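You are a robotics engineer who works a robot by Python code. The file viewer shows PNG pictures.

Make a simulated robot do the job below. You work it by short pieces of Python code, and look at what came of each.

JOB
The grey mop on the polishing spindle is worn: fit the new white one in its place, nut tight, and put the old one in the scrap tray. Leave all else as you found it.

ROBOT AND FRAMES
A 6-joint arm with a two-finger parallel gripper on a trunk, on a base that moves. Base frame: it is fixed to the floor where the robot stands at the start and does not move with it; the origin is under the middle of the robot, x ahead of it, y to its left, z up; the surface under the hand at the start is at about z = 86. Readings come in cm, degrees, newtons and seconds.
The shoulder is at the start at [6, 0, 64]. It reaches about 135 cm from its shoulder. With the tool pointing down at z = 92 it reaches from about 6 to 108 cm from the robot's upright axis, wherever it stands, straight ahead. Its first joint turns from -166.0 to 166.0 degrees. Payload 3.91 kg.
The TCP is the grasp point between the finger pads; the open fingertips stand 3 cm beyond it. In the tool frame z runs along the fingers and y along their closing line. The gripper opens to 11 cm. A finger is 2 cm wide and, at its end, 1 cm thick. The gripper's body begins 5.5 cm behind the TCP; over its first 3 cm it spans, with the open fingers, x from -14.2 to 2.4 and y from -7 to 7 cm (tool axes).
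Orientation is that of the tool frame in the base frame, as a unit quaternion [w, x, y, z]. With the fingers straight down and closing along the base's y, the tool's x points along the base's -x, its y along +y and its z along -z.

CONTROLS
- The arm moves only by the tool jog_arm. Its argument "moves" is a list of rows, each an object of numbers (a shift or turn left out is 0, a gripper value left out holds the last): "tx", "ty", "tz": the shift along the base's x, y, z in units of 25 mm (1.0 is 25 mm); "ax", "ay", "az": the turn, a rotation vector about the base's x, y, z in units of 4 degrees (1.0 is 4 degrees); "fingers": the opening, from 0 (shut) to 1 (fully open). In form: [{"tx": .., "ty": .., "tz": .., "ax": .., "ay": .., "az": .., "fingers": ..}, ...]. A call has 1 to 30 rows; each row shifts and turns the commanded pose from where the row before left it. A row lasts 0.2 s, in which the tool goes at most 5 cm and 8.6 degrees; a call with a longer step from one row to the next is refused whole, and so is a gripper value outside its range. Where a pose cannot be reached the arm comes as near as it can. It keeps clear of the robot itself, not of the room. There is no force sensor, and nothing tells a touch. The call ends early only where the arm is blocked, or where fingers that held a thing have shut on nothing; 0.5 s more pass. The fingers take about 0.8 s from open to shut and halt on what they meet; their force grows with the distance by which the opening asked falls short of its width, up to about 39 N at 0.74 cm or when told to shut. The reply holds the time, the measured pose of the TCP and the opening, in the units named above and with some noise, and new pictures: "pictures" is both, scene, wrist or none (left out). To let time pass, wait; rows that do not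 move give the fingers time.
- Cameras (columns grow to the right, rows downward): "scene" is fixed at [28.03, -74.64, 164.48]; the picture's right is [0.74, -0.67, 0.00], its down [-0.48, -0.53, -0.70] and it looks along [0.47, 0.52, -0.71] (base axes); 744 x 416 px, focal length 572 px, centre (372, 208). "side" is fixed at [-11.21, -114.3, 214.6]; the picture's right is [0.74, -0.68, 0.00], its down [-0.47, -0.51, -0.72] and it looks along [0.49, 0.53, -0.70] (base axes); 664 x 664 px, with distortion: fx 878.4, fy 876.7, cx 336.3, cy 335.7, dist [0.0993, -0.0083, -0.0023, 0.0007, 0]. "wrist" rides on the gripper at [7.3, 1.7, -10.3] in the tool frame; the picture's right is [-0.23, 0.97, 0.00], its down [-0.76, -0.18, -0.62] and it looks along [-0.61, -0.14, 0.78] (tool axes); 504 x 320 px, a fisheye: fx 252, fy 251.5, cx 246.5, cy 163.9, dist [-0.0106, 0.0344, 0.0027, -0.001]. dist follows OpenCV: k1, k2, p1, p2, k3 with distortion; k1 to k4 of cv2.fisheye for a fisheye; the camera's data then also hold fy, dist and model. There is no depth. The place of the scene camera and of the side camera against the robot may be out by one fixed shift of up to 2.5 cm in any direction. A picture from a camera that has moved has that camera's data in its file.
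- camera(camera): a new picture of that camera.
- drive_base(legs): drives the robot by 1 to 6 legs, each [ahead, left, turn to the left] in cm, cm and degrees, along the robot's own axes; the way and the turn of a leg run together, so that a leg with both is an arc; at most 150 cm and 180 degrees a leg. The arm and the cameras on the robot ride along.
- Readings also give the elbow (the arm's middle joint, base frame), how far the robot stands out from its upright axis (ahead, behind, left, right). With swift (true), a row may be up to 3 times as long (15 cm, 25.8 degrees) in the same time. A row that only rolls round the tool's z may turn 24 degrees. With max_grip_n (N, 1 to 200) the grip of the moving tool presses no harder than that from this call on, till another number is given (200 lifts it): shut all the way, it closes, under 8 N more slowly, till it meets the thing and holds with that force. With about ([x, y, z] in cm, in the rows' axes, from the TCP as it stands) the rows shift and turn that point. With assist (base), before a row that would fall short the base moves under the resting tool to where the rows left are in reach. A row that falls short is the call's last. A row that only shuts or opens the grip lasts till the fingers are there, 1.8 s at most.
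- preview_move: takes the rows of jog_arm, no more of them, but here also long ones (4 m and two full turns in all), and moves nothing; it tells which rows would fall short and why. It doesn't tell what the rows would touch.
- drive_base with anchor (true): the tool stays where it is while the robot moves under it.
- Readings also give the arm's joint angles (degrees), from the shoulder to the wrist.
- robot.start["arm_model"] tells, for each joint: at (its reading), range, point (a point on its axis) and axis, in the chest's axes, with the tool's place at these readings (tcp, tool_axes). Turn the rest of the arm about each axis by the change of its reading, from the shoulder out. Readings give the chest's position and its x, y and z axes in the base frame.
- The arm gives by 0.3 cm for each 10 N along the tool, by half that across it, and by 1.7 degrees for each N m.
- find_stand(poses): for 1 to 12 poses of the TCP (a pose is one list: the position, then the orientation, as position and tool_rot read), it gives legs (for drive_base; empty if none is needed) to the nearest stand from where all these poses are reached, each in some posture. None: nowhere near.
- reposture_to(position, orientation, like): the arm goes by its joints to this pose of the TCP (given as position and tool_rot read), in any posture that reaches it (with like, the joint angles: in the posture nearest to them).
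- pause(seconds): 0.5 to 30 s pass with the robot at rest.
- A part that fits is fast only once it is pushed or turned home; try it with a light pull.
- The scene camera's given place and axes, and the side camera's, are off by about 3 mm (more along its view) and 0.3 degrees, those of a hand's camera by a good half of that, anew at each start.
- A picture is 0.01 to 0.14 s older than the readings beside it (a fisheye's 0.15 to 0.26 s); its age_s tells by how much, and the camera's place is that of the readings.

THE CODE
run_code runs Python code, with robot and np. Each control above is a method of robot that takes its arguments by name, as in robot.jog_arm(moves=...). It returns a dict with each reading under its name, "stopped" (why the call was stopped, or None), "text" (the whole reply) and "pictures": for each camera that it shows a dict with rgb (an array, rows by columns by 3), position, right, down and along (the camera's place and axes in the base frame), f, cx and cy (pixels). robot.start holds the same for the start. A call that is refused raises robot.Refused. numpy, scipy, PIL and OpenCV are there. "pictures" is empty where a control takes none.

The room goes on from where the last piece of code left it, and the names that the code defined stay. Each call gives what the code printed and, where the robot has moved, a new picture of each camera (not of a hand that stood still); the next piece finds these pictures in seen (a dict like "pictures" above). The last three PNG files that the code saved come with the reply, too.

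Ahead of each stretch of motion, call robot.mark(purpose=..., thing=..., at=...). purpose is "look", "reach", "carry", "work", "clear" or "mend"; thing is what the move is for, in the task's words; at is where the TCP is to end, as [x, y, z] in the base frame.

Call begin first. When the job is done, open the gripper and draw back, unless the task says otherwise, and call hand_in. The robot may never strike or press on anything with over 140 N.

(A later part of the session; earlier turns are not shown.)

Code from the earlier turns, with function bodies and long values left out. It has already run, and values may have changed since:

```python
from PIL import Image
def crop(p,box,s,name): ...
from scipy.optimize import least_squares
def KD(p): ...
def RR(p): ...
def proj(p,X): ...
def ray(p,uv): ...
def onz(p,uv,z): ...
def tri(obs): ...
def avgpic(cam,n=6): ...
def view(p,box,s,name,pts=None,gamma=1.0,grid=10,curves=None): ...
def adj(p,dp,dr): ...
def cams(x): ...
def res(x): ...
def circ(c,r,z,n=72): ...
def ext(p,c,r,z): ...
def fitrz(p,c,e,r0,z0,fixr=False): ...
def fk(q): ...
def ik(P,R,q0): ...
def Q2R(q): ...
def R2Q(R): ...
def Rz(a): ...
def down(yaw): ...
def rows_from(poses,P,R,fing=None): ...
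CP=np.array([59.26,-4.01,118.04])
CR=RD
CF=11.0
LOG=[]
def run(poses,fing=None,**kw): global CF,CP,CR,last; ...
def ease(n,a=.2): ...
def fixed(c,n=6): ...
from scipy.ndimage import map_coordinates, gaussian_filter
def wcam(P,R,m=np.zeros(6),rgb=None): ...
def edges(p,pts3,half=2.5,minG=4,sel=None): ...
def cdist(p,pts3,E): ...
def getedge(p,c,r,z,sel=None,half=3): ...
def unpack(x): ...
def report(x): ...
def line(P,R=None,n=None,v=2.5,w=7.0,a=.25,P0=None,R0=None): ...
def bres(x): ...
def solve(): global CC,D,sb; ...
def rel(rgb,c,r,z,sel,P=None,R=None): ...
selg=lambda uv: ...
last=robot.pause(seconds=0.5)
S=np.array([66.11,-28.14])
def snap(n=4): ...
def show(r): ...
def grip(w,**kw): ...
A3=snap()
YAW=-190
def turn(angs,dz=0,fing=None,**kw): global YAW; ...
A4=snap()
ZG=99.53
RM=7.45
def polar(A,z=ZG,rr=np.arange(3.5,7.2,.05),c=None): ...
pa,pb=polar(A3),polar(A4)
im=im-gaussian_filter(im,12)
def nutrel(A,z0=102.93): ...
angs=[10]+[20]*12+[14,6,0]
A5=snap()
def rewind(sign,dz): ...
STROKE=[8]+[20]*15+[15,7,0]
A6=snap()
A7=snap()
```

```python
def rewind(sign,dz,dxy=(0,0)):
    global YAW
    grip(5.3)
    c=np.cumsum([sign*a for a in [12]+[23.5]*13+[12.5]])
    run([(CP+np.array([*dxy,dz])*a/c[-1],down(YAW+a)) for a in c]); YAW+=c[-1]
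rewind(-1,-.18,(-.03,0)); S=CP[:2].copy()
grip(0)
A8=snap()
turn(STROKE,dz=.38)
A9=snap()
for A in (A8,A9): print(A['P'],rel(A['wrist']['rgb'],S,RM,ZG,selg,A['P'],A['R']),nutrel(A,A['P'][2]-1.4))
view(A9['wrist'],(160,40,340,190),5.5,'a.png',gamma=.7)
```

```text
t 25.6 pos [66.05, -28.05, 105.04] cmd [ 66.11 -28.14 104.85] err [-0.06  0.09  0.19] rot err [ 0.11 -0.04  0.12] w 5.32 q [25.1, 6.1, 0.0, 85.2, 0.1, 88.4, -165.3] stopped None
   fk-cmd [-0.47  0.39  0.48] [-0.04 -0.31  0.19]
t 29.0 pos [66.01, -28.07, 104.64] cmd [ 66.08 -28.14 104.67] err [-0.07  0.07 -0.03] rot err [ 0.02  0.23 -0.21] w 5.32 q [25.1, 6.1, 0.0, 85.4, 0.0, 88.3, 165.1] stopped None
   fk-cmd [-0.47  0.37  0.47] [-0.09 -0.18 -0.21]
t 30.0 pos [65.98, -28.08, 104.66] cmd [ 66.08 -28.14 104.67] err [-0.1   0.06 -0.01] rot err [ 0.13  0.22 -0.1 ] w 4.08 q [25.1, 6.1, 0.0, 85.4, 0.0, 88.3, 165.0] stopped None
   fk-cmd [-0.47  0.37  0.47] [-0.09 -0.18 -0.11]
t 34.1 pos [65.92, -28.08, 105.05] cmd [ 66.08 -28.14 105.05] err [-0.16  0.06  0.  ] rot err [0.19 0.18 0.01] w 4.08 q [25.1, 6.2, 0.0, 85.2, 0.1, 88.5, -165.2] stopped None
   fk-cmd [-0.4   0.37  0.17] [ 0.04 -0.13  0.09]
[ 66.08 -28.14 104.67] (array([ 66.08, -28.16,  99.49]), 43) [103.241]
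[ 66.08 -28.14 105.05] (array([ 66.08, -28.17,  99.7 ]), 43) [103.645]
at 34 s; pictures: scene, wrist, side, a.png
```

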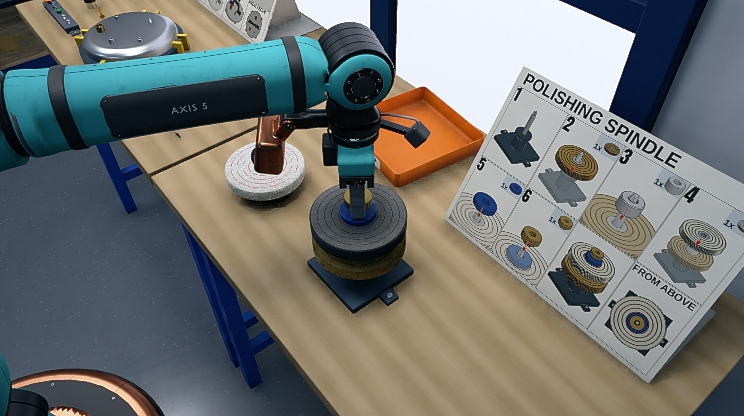

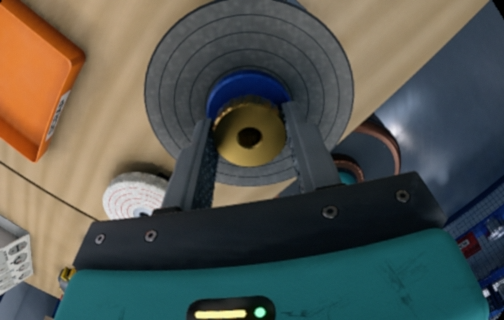

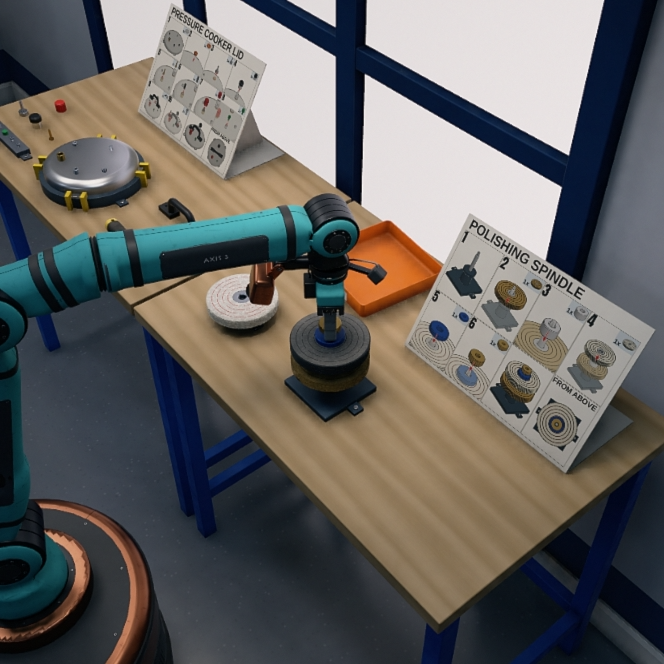

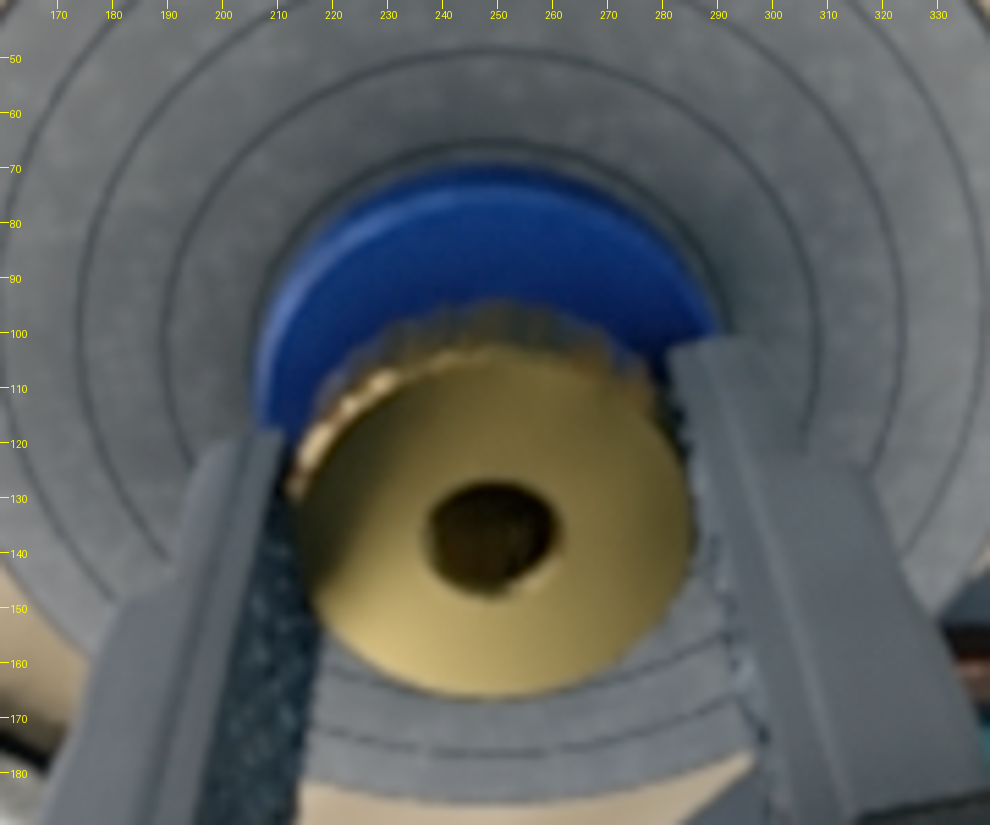

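```python
nst=3; HIST=[]
for k in range(2):
    rewind(-1,-.22)
    grip(0)
    Aa=snap(2)
    turn(STROKE,dz=.38); nst+=1
    Ab=snap(2); HIST.append((Aa,Ab))
    ra,rb=[rel(A['wrist']['rgb'],S,RM,ZG,selg,A['P'],A['R'])[0] for A in (Aa,Ab)]
    print('STROKE',nst,Aa['P'],ra,rb,nutrel(Aa,Aa['P'][2]-1.4),nutrel(Ab,Ab['P'][2]-1.4))
    if rb[2]-ra[2]<.13: break
view(Ab['wrist'],(160,40,340,190),5.5,'a.png',gamma=.7)
view(Ab['scene'],(315,150,405,250),9,'b.png',gamma=.6)
```

```text
t 34.6 pos [65.99, -28.04, 105.09] cmd [ 66.08 -28.14 105.05] err [-0.09  0.1   0.04] rot err [0.25 0.03 0.12] w 5.29 q [25.1, 6.2, 0.0, 84.9, 0.1, 88.8, -165.3] stopped None
   fk-cmd [-0.42  0.38  0.46] [ 0.04 -0.13  0.19]
t 38.1 pos [65.79, -28.0, 104.85] cmd [ 66.08 -28.14 104.83] err [-0.29  0.14  0.02] rot err [ 0.13  0.22 -0.1 ] w 5.29 q [25.1, 6.2, 0.0, 85.2, 0.0, 88.7, 165.1] stopped None
   fk-cmd [-0.48  0.37  0.39] [ 0.04  0.09 -0.21]
t 39.1 pos [65.82, -28.04, 104.8] cmd [ 66.08 -28.14 104.83] err [-0.26  0.1  -0.03] rot err [ 0.12  0.1  -0.21] w 4.1 q [25.1, 6.2, 0.0, 85.3, 0.0, 88.4, 165.1] stopped None
   fk-cmd [-0.41  0.34  0.29] [-0.05 -0.09 -0.21]
t 43.2 pos [65.95, -27.96, 105.01] cmd [ 66.08 -28.14 105.21] err [-0.13  0.18 -0.2 ] rot err [ 0.11 -0.04  0.12] w 4.1 q [25.1, 6.2, 0.0, 85.1, 0.0, 88.6, -165.2] stopped None
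   fk-cmd [-0.42  0.34  0.1 ] [-0.05 -0.09  0.09]
STROKE 4 [ 66.08 -28.14 104.83] [ 66.02 -28.15  99.59] [ 66.03 -28.12  99.81] [103.617] [103.994]
t 44.0 pos [66.04, -28.06, 105.25] cmd [ 66.08 -28.14 105.21] err [-0.04  0.08  0.04] rot err [0.25 0.03 0.12] w 5.31 q [25.1, 6.3, 0.0, 84.7, 0.1, 89.0, -165.3] stopped None
   fk-cmd [-0.36  0.36  0.37] [ 0.09 -0.04  0.19]
t 47.6 pos [65.84, -27.89, 104.98] cmd [ 66.08 -28.14 104.99] err [-0.24  0.25 -0.01] rot err [-0.1   0.12 -0.1 ] w 5.31 q [25.0, 6.1, 0.0, 85.3, -0.2, 88.4, 165.2] stopped None
   fk-cmd [-0.46  0.41  0.25] [-0.27 -0.1  -0.21]
t 48.5 pos [66.08, -28.09, 104.91] cmd [ 66.08 -28.14 104.99] err [ 0.    0.05 -0.08] rot err [-0.1   0.12  0.02] w 4.1 q [25.0, 6.1, 0.0, 85.3, -0.2, 88.4, 165.1] stopped None
   fk-cmd [-0.46  0.41  0.25] [-0.27 -0.1  -0.11]
t 52.6 pos [65.94, -27.98, 105.17] cmd [ 66.08 -28.14 105.37] err [-0.14  0.16 -0.2 ] rot err [-0.07  0.15  0.23] w 4.1 q [25.1, 6.2, 0.0, 84.8, 0.1, 88.8, -165.3] stopped None
   fk-cmd [-0.39  0.37  0.23] [ 0.   -0.22  0.19]
STROKE 5 [ 66.08 -28.14 104.99] [ 66.08 -28.14  99.67] [ 66.04 -28.1   99.75] [103.767] [104.17]
at 53 s; pictures: scene, wrist, side, a.png, b.png
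```

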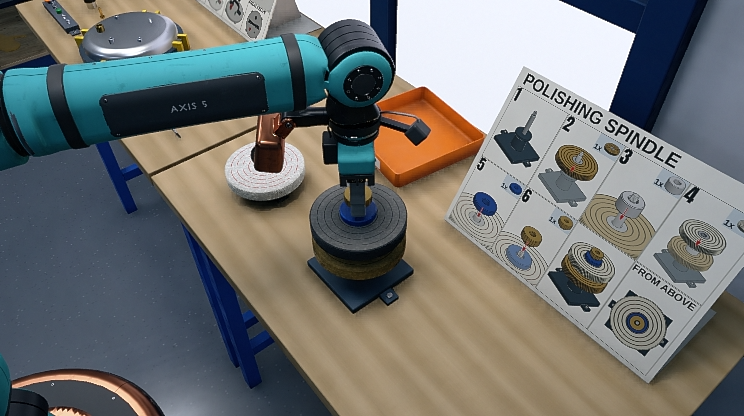

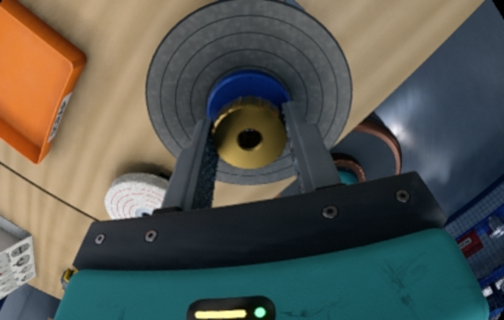

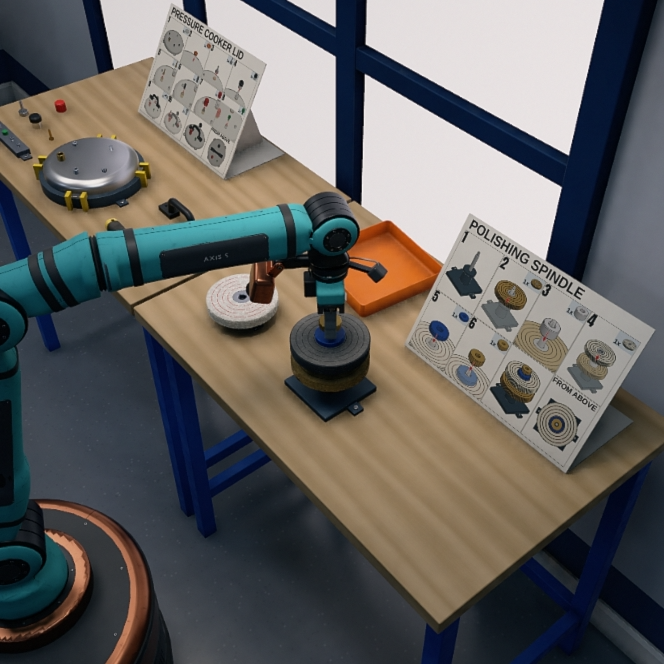

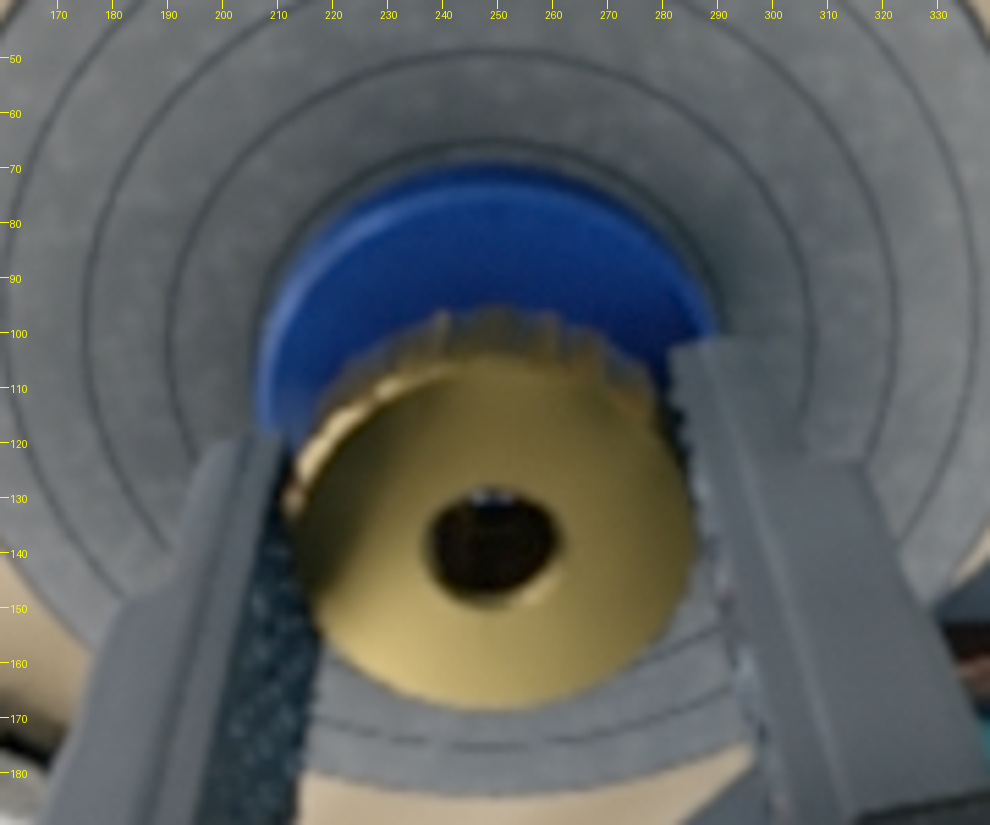

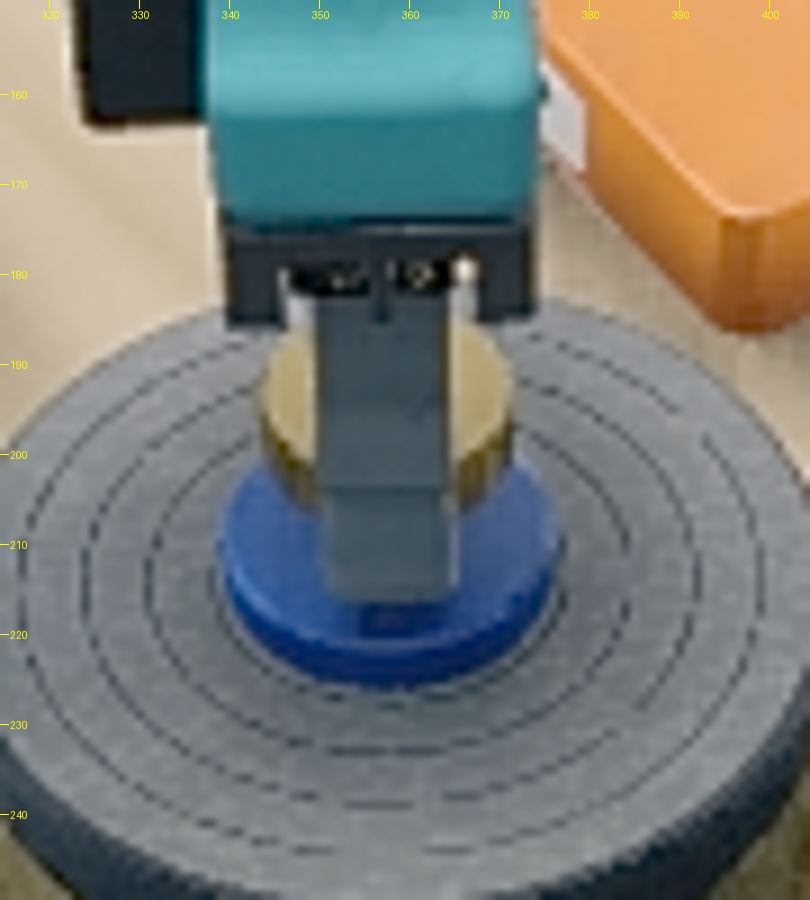

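```python
run(line(CP+[0,0,.3],n=2)+[(CP+[0,0,.3],CR)])
Ac=snap(2); print(rel(Ac['wrist']['rgb'],S,RM,ZG,selg),nutrel(Ac,CP[2]-1.3))
view(Ac['wrist'],(160,40,340,190),5.5,'a.png',gamma=.7)
```

```text
t 53.5 pos [66.0, -27.92, 105.52] cmd [ 66.08 -28.14 105.67] err [-0.08  0.22 -0.15] rot err [-0.07  0.15  0.12] w 4.1 q [25.0, 6.2, 0.0, 84.6, 0.1, 89.0, -165.2] stopped None
   fk-cmd [-0.36  0.48  0.12] [ 0.   -0.22  0.19]
(array([ 65.99, -28.13,  99.87]), 45) [104.465]
at 53 s; pictures: scene, wrist, side, a.png
```

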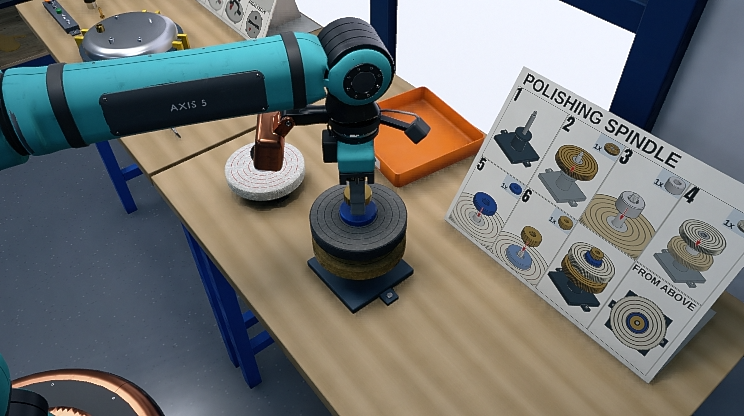

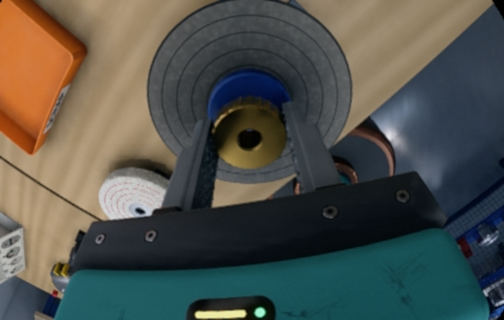

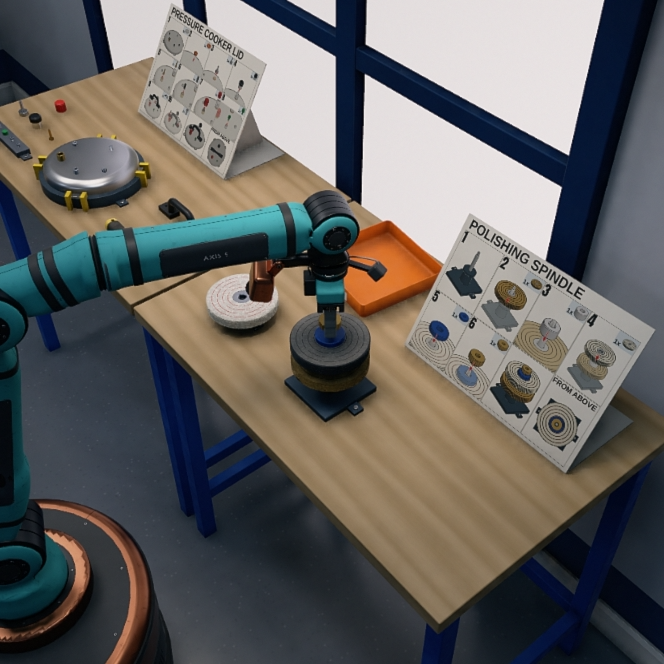

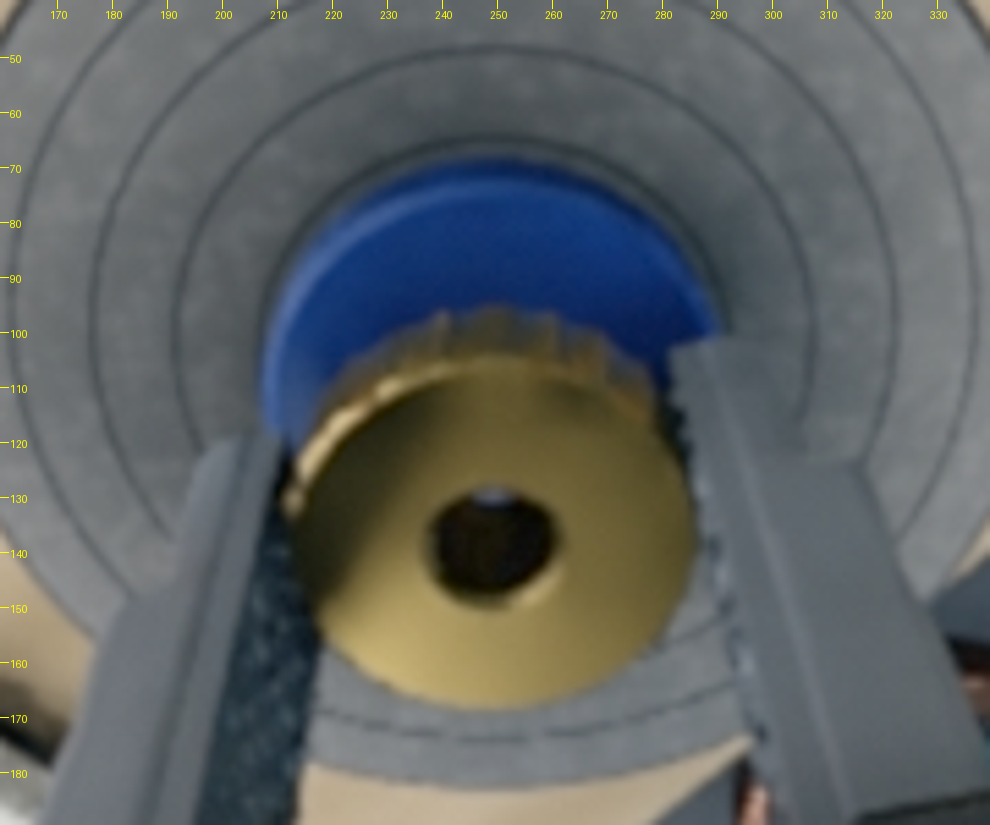

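```python
NUT=np.array([67.0,-52.5]); FL=np.array([59.0,-46.0]); ZT=85.8
robot.mark(purpose='carry',thing='nut',at=[*NUT,89.0])
def hold(poses,n=2): return poses+[poses[-1]]*n
run(hold([(CP+[0,0,d],CR) for d in (.3,.8,1.6,2.5,3.0)],1))
A10=snap(); print(rel(A10['wrist']['rgb'],S,RM,ZG,selg),nutrel(A10,CP[2]-1.3))
view(A10['wrist'],(160,30,340,180),5.5,'a.png',gamma=.7)
view(A10['scene'],(320,150,400,240),11,'b.png',gamma=.6)
view(A10['side'],(300,290,360,355),14,'c.png',gamma=.6)
```

```text
t 54.8 pos [66.0, -27.96, 108.59] cmd [ 66.08 -28.14 108.67] err [-0.08  0.18 -0.08] rot err [-0.07  0.15  0.12] w 4.1 q [25.1, 6.4, 0.0, 81.2, 0.1, 92.2, -165.2] stopped None
   fk-cmd [-0.49  0.42  0.14] [ 0.   -0.22  0.09]
(array([ 66.05, -28.18, 100.16]), 40) [107.48]
at 55 s; pictures: scene, wrist, side, a.png, b.png, c.png
```

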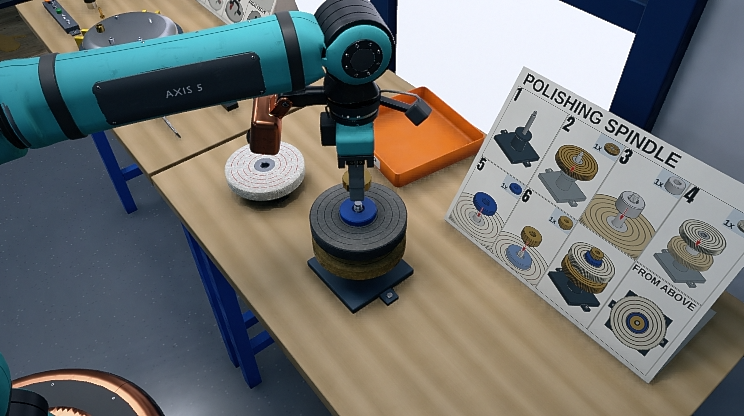

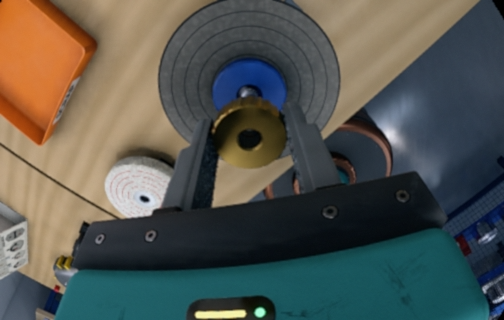

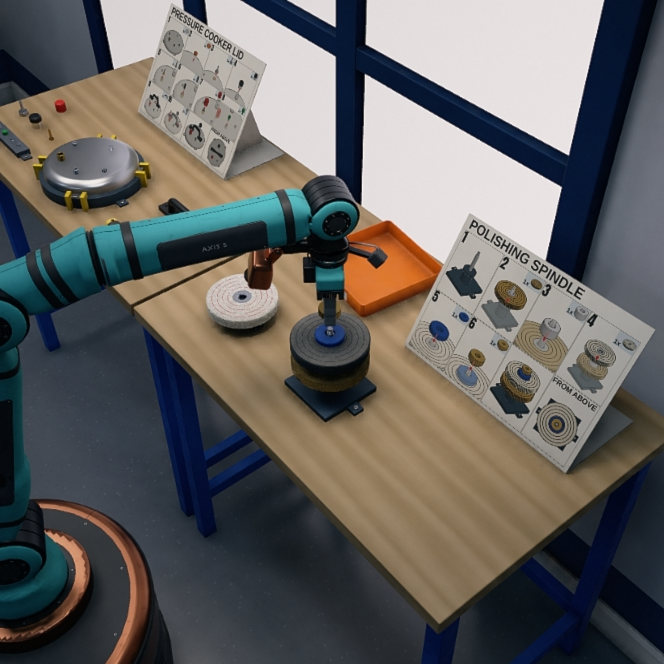

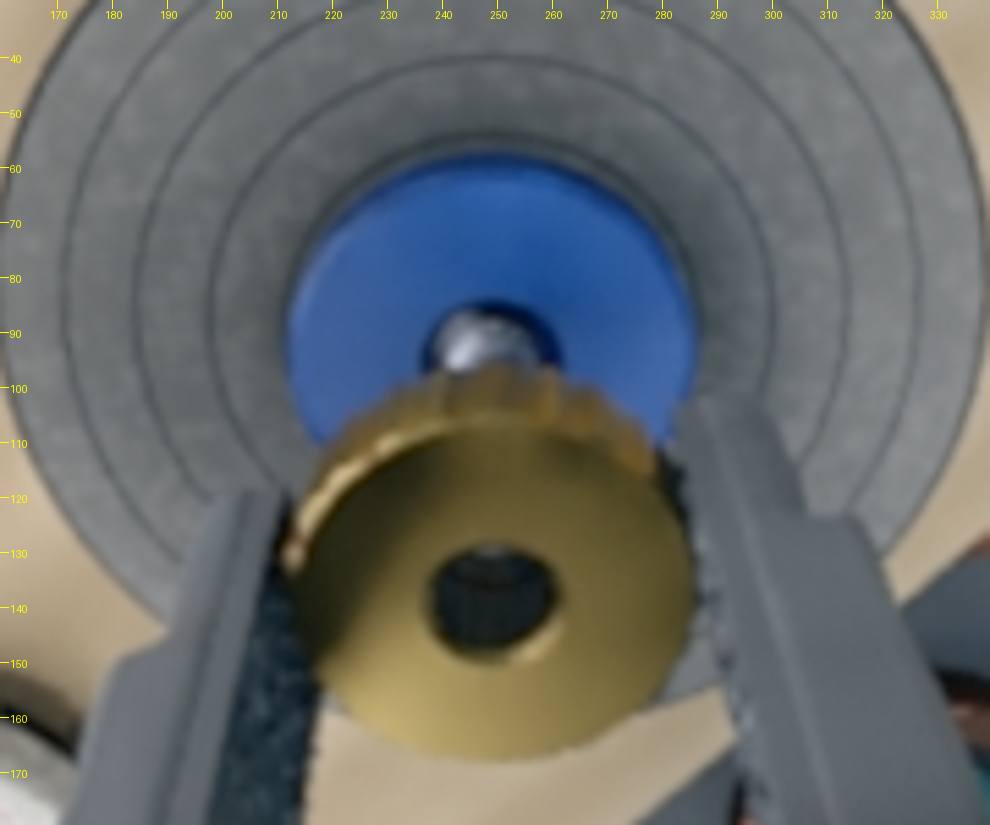

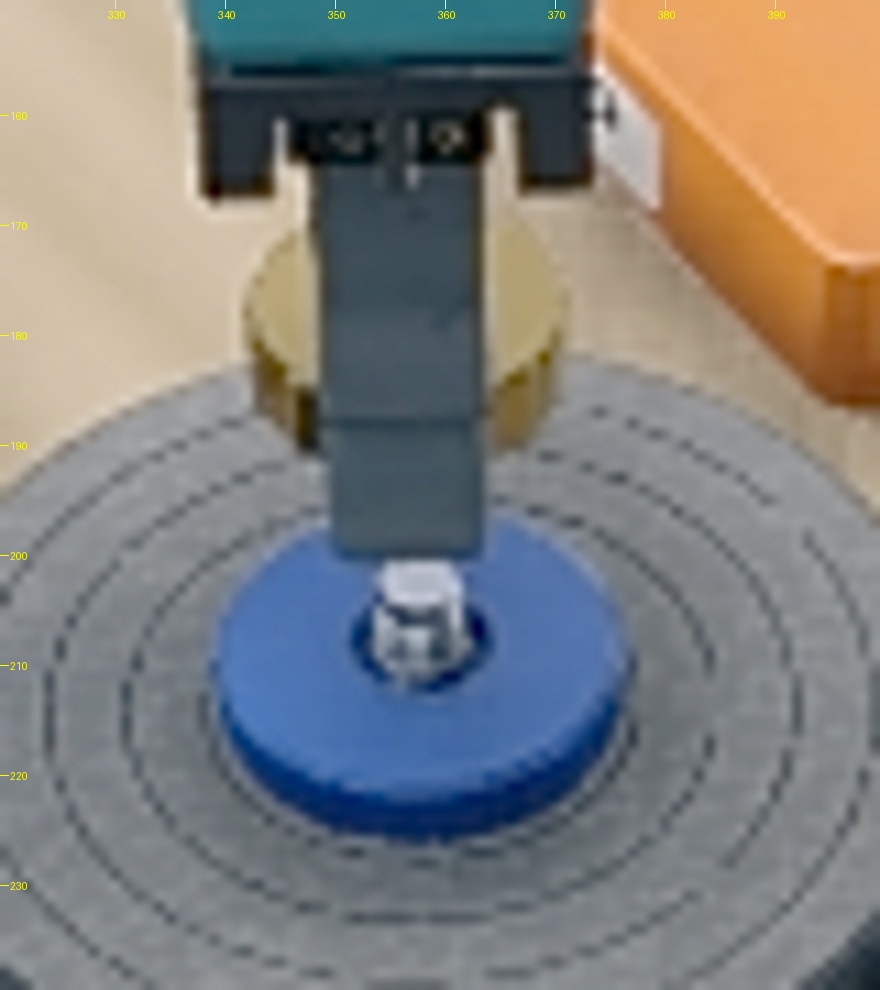

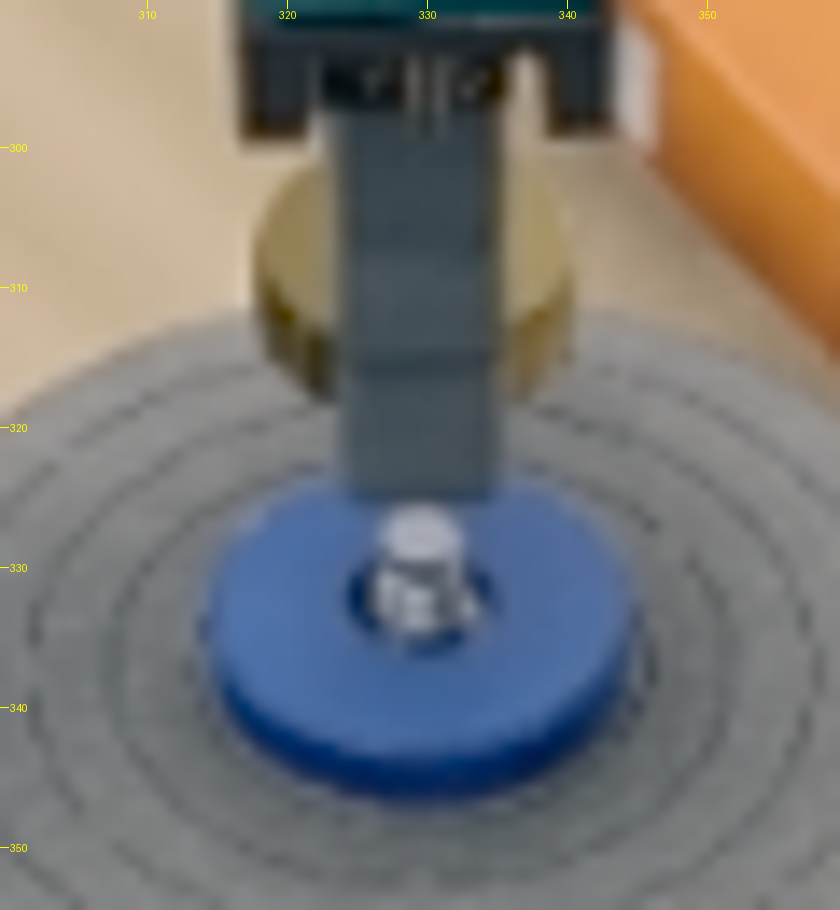

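```python
from scipy.interpolate import PchipInterpolator
FKO=np.array([-.45,.38,.43]); RO=np.array([-.16,.12,.15])
def est(r=None):
    r=last if r is None else r
    return (fk(r['joint angles'])[0]-FKO+np.array(r['position'])-RO)/2
def smooth_path(pts,rad=3.0,res=.05):
    pts=np.array(pts,float); out=[pts[0]]
    for i in range(1,len(pts)-1):
        a,b,c=pts[i-1:i+2]; ra=rad[i-1] if hasattr(rad,'__len__') else rad
        la,lc=np.linalg.norm(a-b),np.linalg.norm(c-b); p=b+(a-b)/la*min(ra,la*(.9 if i==1 else .5)); q=b+(c-b)/lc*min(ra,lc*(.9 if i==len(pts)-2 else .5))
        out+=[(1-t)**2*p+2*t*(1-t)*b+t*t*q for t in np.linspace(0,1,20)]
    out.append(pts[-1]); out=np.array(out); s=np.r_[0,np.cumsum(np.linalg.norm(np.diff(out,axis=0),axis=1))]
    return s[-1],lambda u:np.array([np.interp(u,s,out[:,k]) for k in range(out.shape[1])])
def path(pts,v=3.0,a=.3,rad=3.0,n=None):
    L,f=smooth_path([CP]+list(pts),rad); n=n or int(np.ceil(L/v/(1-a)))
    return [(f(t*L),CR) for t in ease(n,a)]
run(hold(path([[*NUT,108.7],[*NUT,89.25]],v=3.5,rad=7),1))
print(est())
A11=snap()
view(A11['wrist'],(160,30,340,180),5.5,'a.png',gamma=.7)
u,v=proj(A11['scene'],[*NUT,87])[0].astype(int); view(A11['scene'],(u-35,v-40,u+35,v+30),12,'b.png',gamma=.7)
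u,v=proj(A11['side'],[*NUT,87])[0].astype(int); view(A11['side'],(u-35,v-40,u+35,v+30),12,'c.png',gamma=.7)
```

```text
t 56.7 pos [66.49, -39.77, 108.38] cmd [ 67.   -52.5   89.25] err [-0.51 12.73 19.13] rot err [-0.03  0.25 -0.86] w 4.1 q [33.3, 12.8, 0.0, 73.2, -0.1, 93.9, -172.5] stopped None
   fk-cmd [-0.86 13.11 19.46] [-0.14 -0.03 -0.82]
[ 66.61915519 -39.83115848 108.25559471]
at 57 s; pictures: scene, wrist, side, a.png, b.png, c.png
```

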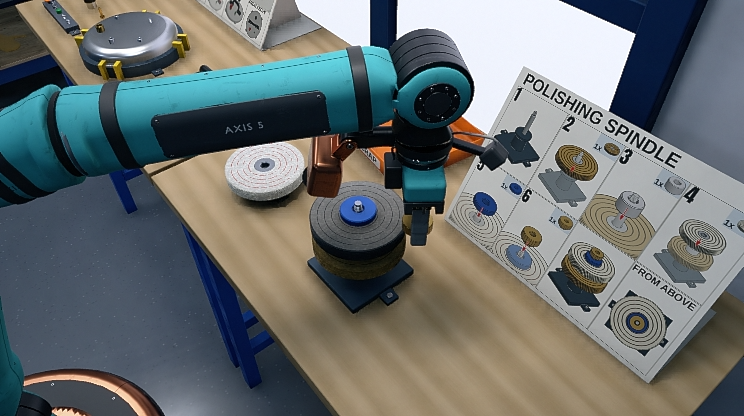

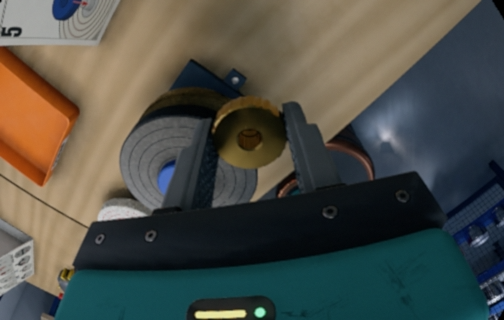

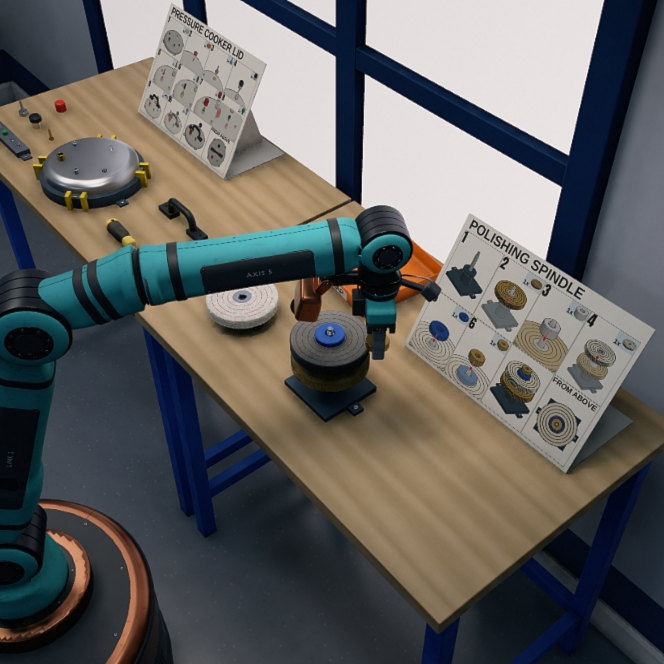

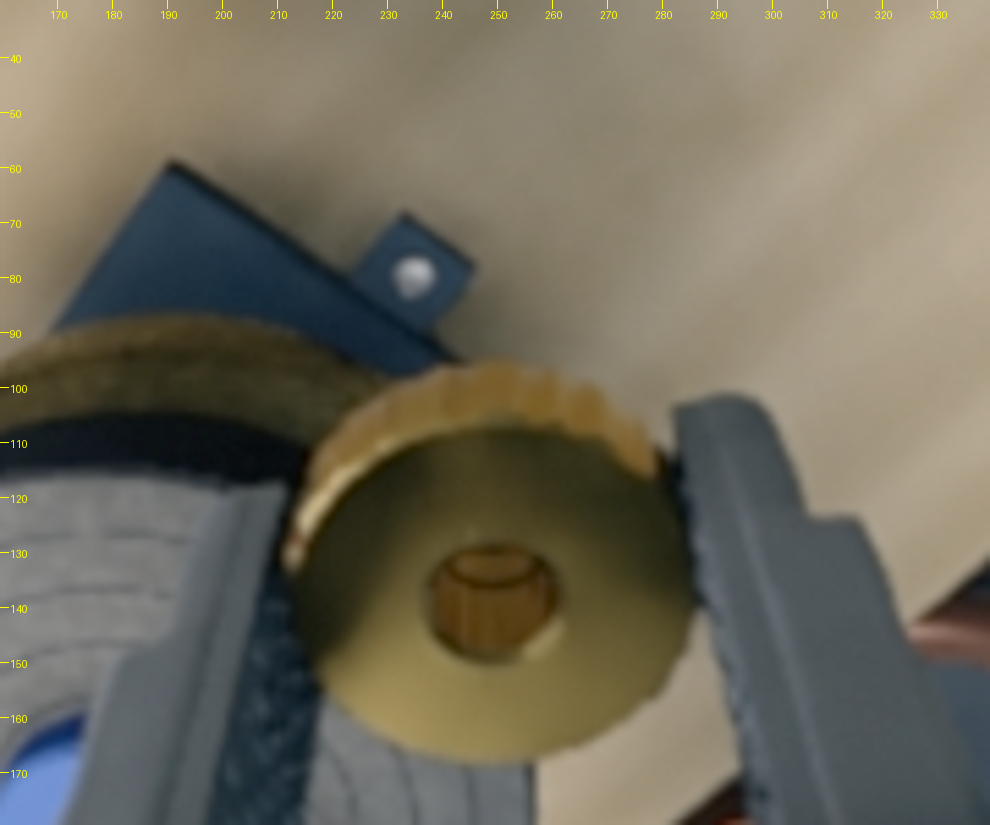

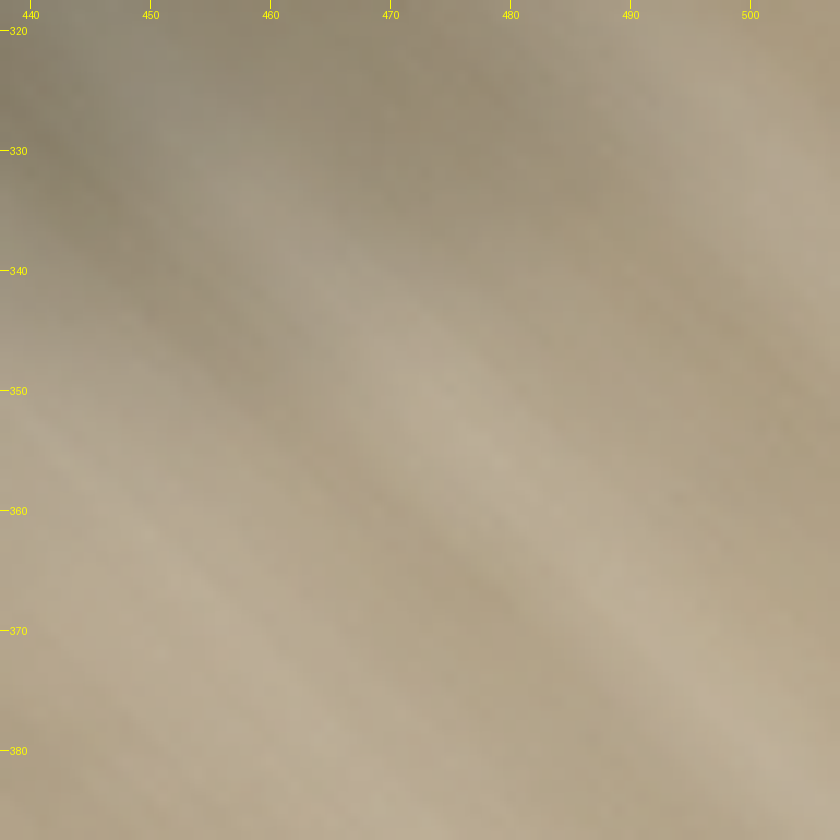

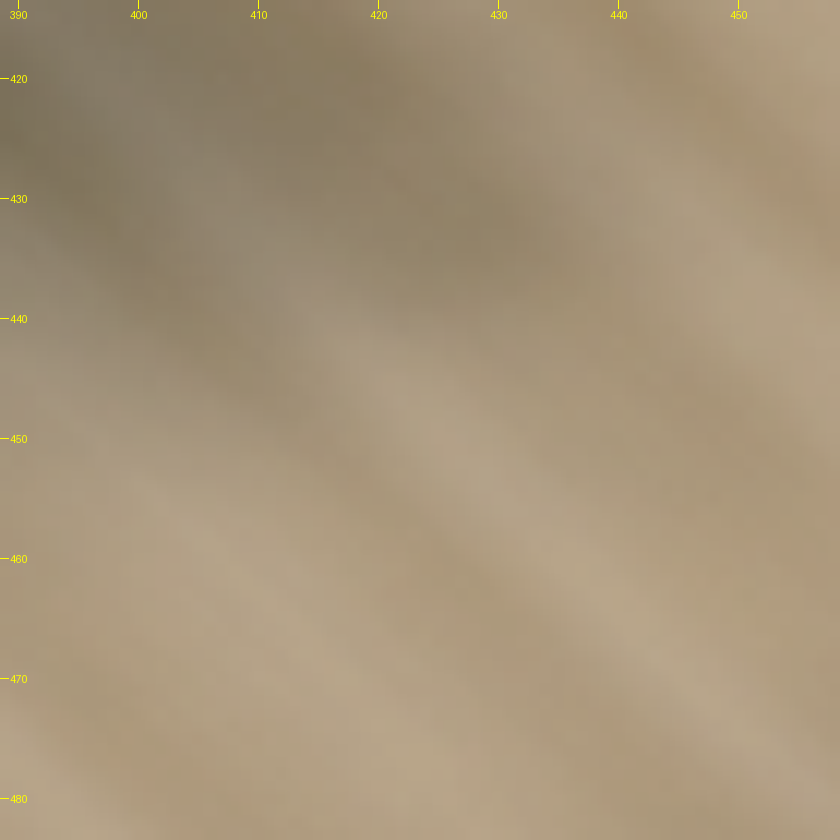

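```python
print(last['text']); print([k for k in last])
CP=np.array([66.08,-28.14,108.67]); pl=path([[*NUT,108.7],[*NUT,89.25]],v=3.5,rad=7)
print([np.round(p,2).tolist() for p,_ in pl[:9]])
```

```text
clock: 56.7
position: [66.49, -39.77, 108.38]
tool_rot: [0.001, 0.937, -0.349, -0.002]
width: 4.1
joint angles: [33.3, 12.8, 0.0, 73.2, -0.1, 93.9, -172.5]
elbow: [20.89, -9.68, 120.82]
out of reach, approached as far as the arm can: row 7 (row 7: joint 6 at its end (1 is at the shoulder); short by 3.6 cm and 1.0 degrees)
joints allow a turn about the tool's z of: [340.0, 0.0]
robot x, y, heading: [0.16, -0.14, -0.1]
stands out: [73.2, 30.5, 30.5, 48.3]
chest position: [6.21, -0.09, 63.85]
chest axes: [[1.0, 0.0, -0.0036], [0.0, 1.0, 0.0018], [0.0036, -0.0018, 1.0]]
['stopped', 'text', 'clock', 'position', 'tool_rot', 'width', 'joint angles', 'elbow', 'out of reach, approached as far as the arm can', "joints allow a turn about the tool's z of", 'robot x, y, heading', 'stands out', 'chest position', 'chest axes', 'pictures']
[[66.09, -28.48, 108.67], [66.13, -29.5, 108.67], [66.2, -31.19, 108.67], [66.28, -33.56, 108.68], [66.4, -36.62, 108.68], [66.53, -40.07, 108.68], [66.66, -43.53, 108.69], [66.79, -46.98, 108.6], [66.91, -50.19, 107.42]]
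at 57 s; pictures: none, as the robot has not moved
```

```python
CP=np.array([66.55,-39.93,108.68]); CR=down(139.1)
def run(poses,fing=None,**kw):
    global CP,CR,CF,last
    rows=rows_from(poses,CP,CR,fing)
    for i in range(0,len(rows),30):
        if len(rows)>1:
            pv=robot.preview_move(moves=rows[i:i+30])['text']
            if 'every row is in reach' not in pv: raise RuntimeError(pv)
        r=robot.jog_arm(moves=rows[i:i+30],**kw); last=r
        j=min(i+30,len(rows))-1
        CP=np.array(poses[j][0],float); CR=poses[j][1]
        for row in rows[i:i+30]:
            if 'fingers' in row: CF=row['fingers']*11
        LOG.append((CP.copy(),CR,r)); show(r)
        if r['stopped'] or 'out of reach' in r['text'] or np.linalg.norm(np.array(r['position'])-CP)>1.5:
            print(r['text']); raise RuntimeError('stopped')
    return r
NUT=np.array([66.0,-52.5])
pl=path([[*NUT,107.5],[*NUT,89.8]],v=3.2,rad=7); n=len(pl)
pl=[(p,down(139.1+(125-139.1)*min(1,1.15*(p[1]-CP[1])/(NUT[1]-CP[1])+.08))) for p,_ in pl]
run(hold(pl,2)); YAW=125
print(est())
A11=snap()
view(A11['wrist'],(160,30,340,180),5.5,'a.png',gamma=.7)
u,v=proj(A11['scene'],[*NUT,87])[0].astype(int); view(A11['scene'],(u-35,v-40,u+35,v+30),12,'b.png',gamma=.7)
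u,v=proj(A11['side'],[*NUT,87])[0].astype(int); view(A11['side'],(u-35,v-40,u+35,v+30),12,'c.png',gamma=.7)
```

```text
t 59.7 pos [65.98, -52.25, 89.47] cmd [ 66.  -52.5  89.8] err [-0.02  0.25 -0.33] rot err [-0.05  0.15  0.23] w 4.1 q [41.0, 20.2, 0.0, 82.6, -0.2, 77.1, -166.2] stopped None
   fk-cmd [-0.22  0.6   0.12] [-0.22  0.05  0.23]
[ 66.18305124 -52.32278391  89.40588497]
at 60 s; pictures: scene, wrist, side, a.png, b.png, c.png
```

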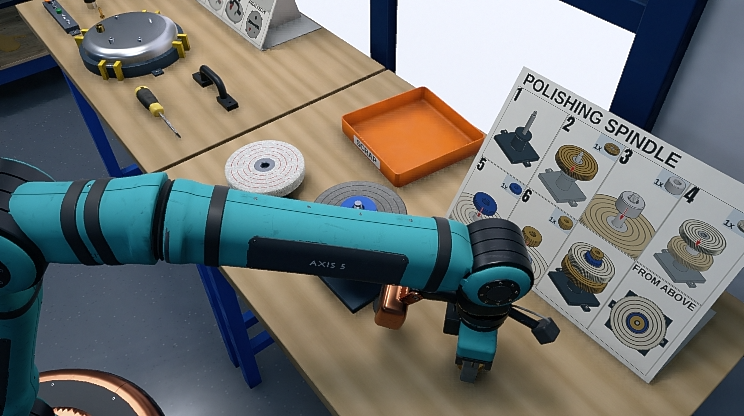

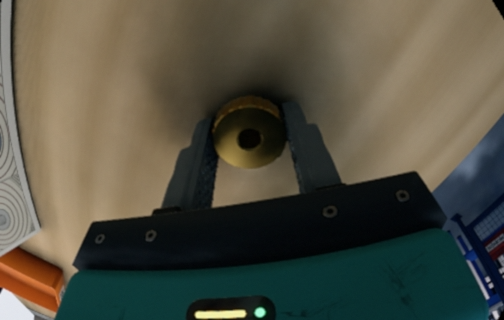

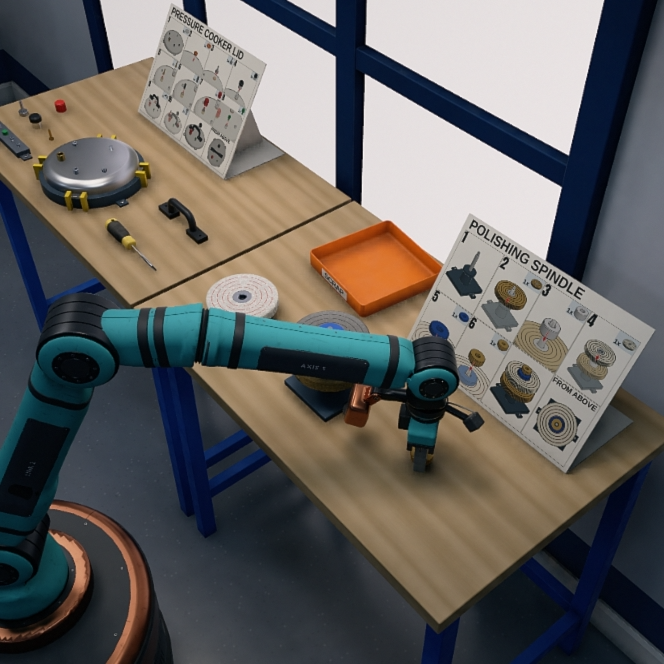

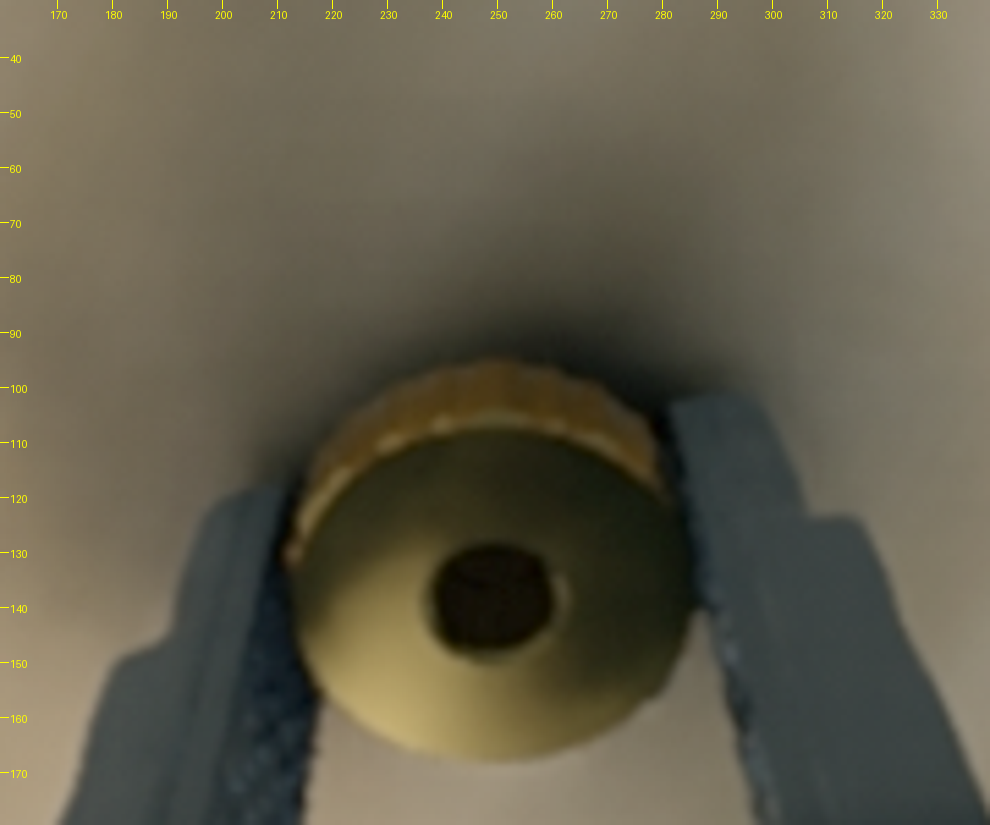

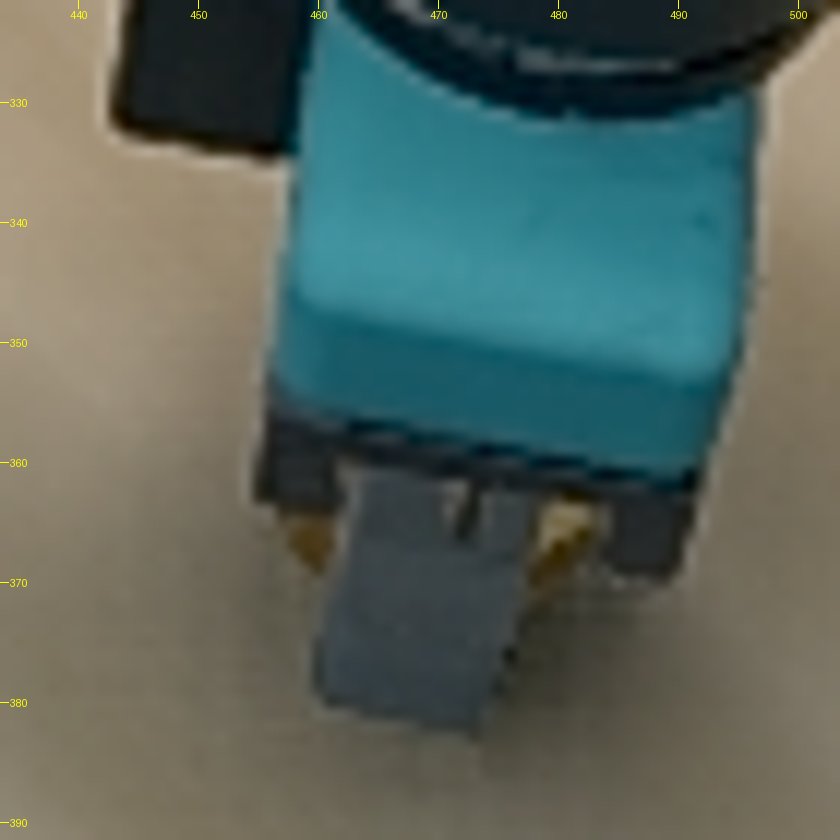

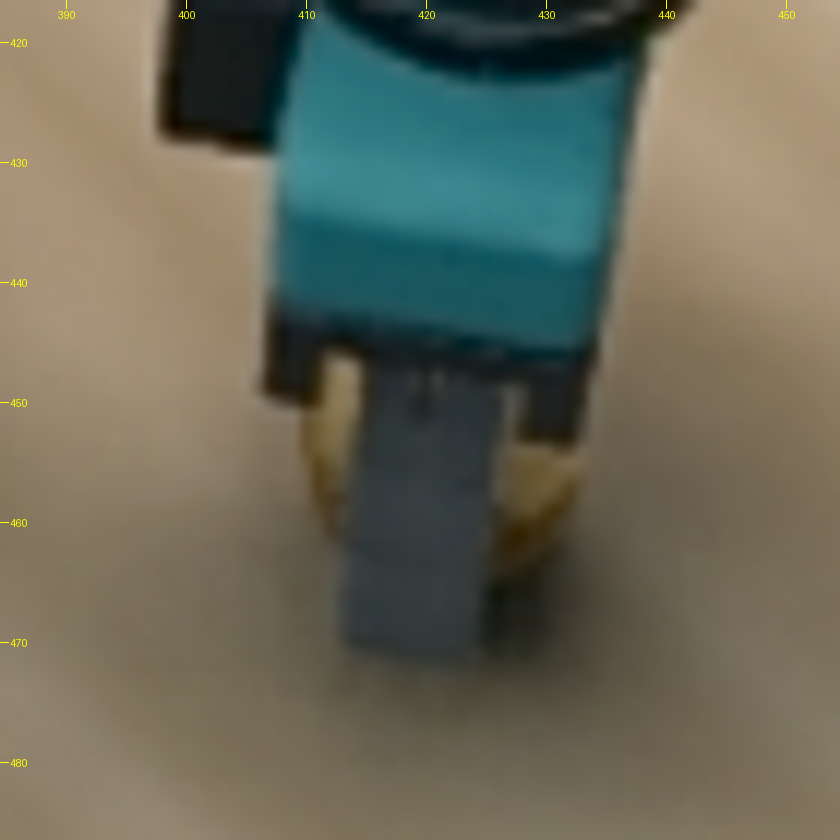

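```python
CP=CP+[.1,.1,-.35]
run(line(CP+[0,0,-.55],n=3)); print(est())
A12=snap(2)
robot.mark(purpose='clear',thing='nut',at=[CP[0],CP[1],100])
grip(6.0); NUTP=CP.copy()
A13=snap(2)
view(A12['wrist'],(160,30,340,180),5.5,'a.png',gamma=.7)
view(A13['wrist'],(160,30,340,180),5.5,'b.png',gamma=.7)
```

```text
t 60.5 pos [65.98, -52.26, 89.18] cmd [ 66.1 -52.4  88.9] err [-0.12  0.14  0.28] rot err [-0.1   0.05  0.23] w 4.1 q [41.1, 20.2, 0.0, 82.9, -0.1, 76.7, -166.3] stopped None
   fk-cmd [-0.4   0.43  0.74] [-0.21 -0.09  0.21]
[ 66.147247   -52.36512571  89.11855871]
t 61.0 pos [65.96, -52.29, 89.09] cmd [ 66.1 -52.4  88.9] err [-0.14  0.11  0.19] rot err [-0.1   0.05  0.23] w 6.03 q [41.1, 20.2, 0.0, 83.1, 0.0, 76.5, -166.3] stopped None
   fk-cmd [-0.39  0.47  0.55] [-0.14 -0.15  0.19]
at 61 s; pictures: scene, wrist, side, a.png, b.png
```

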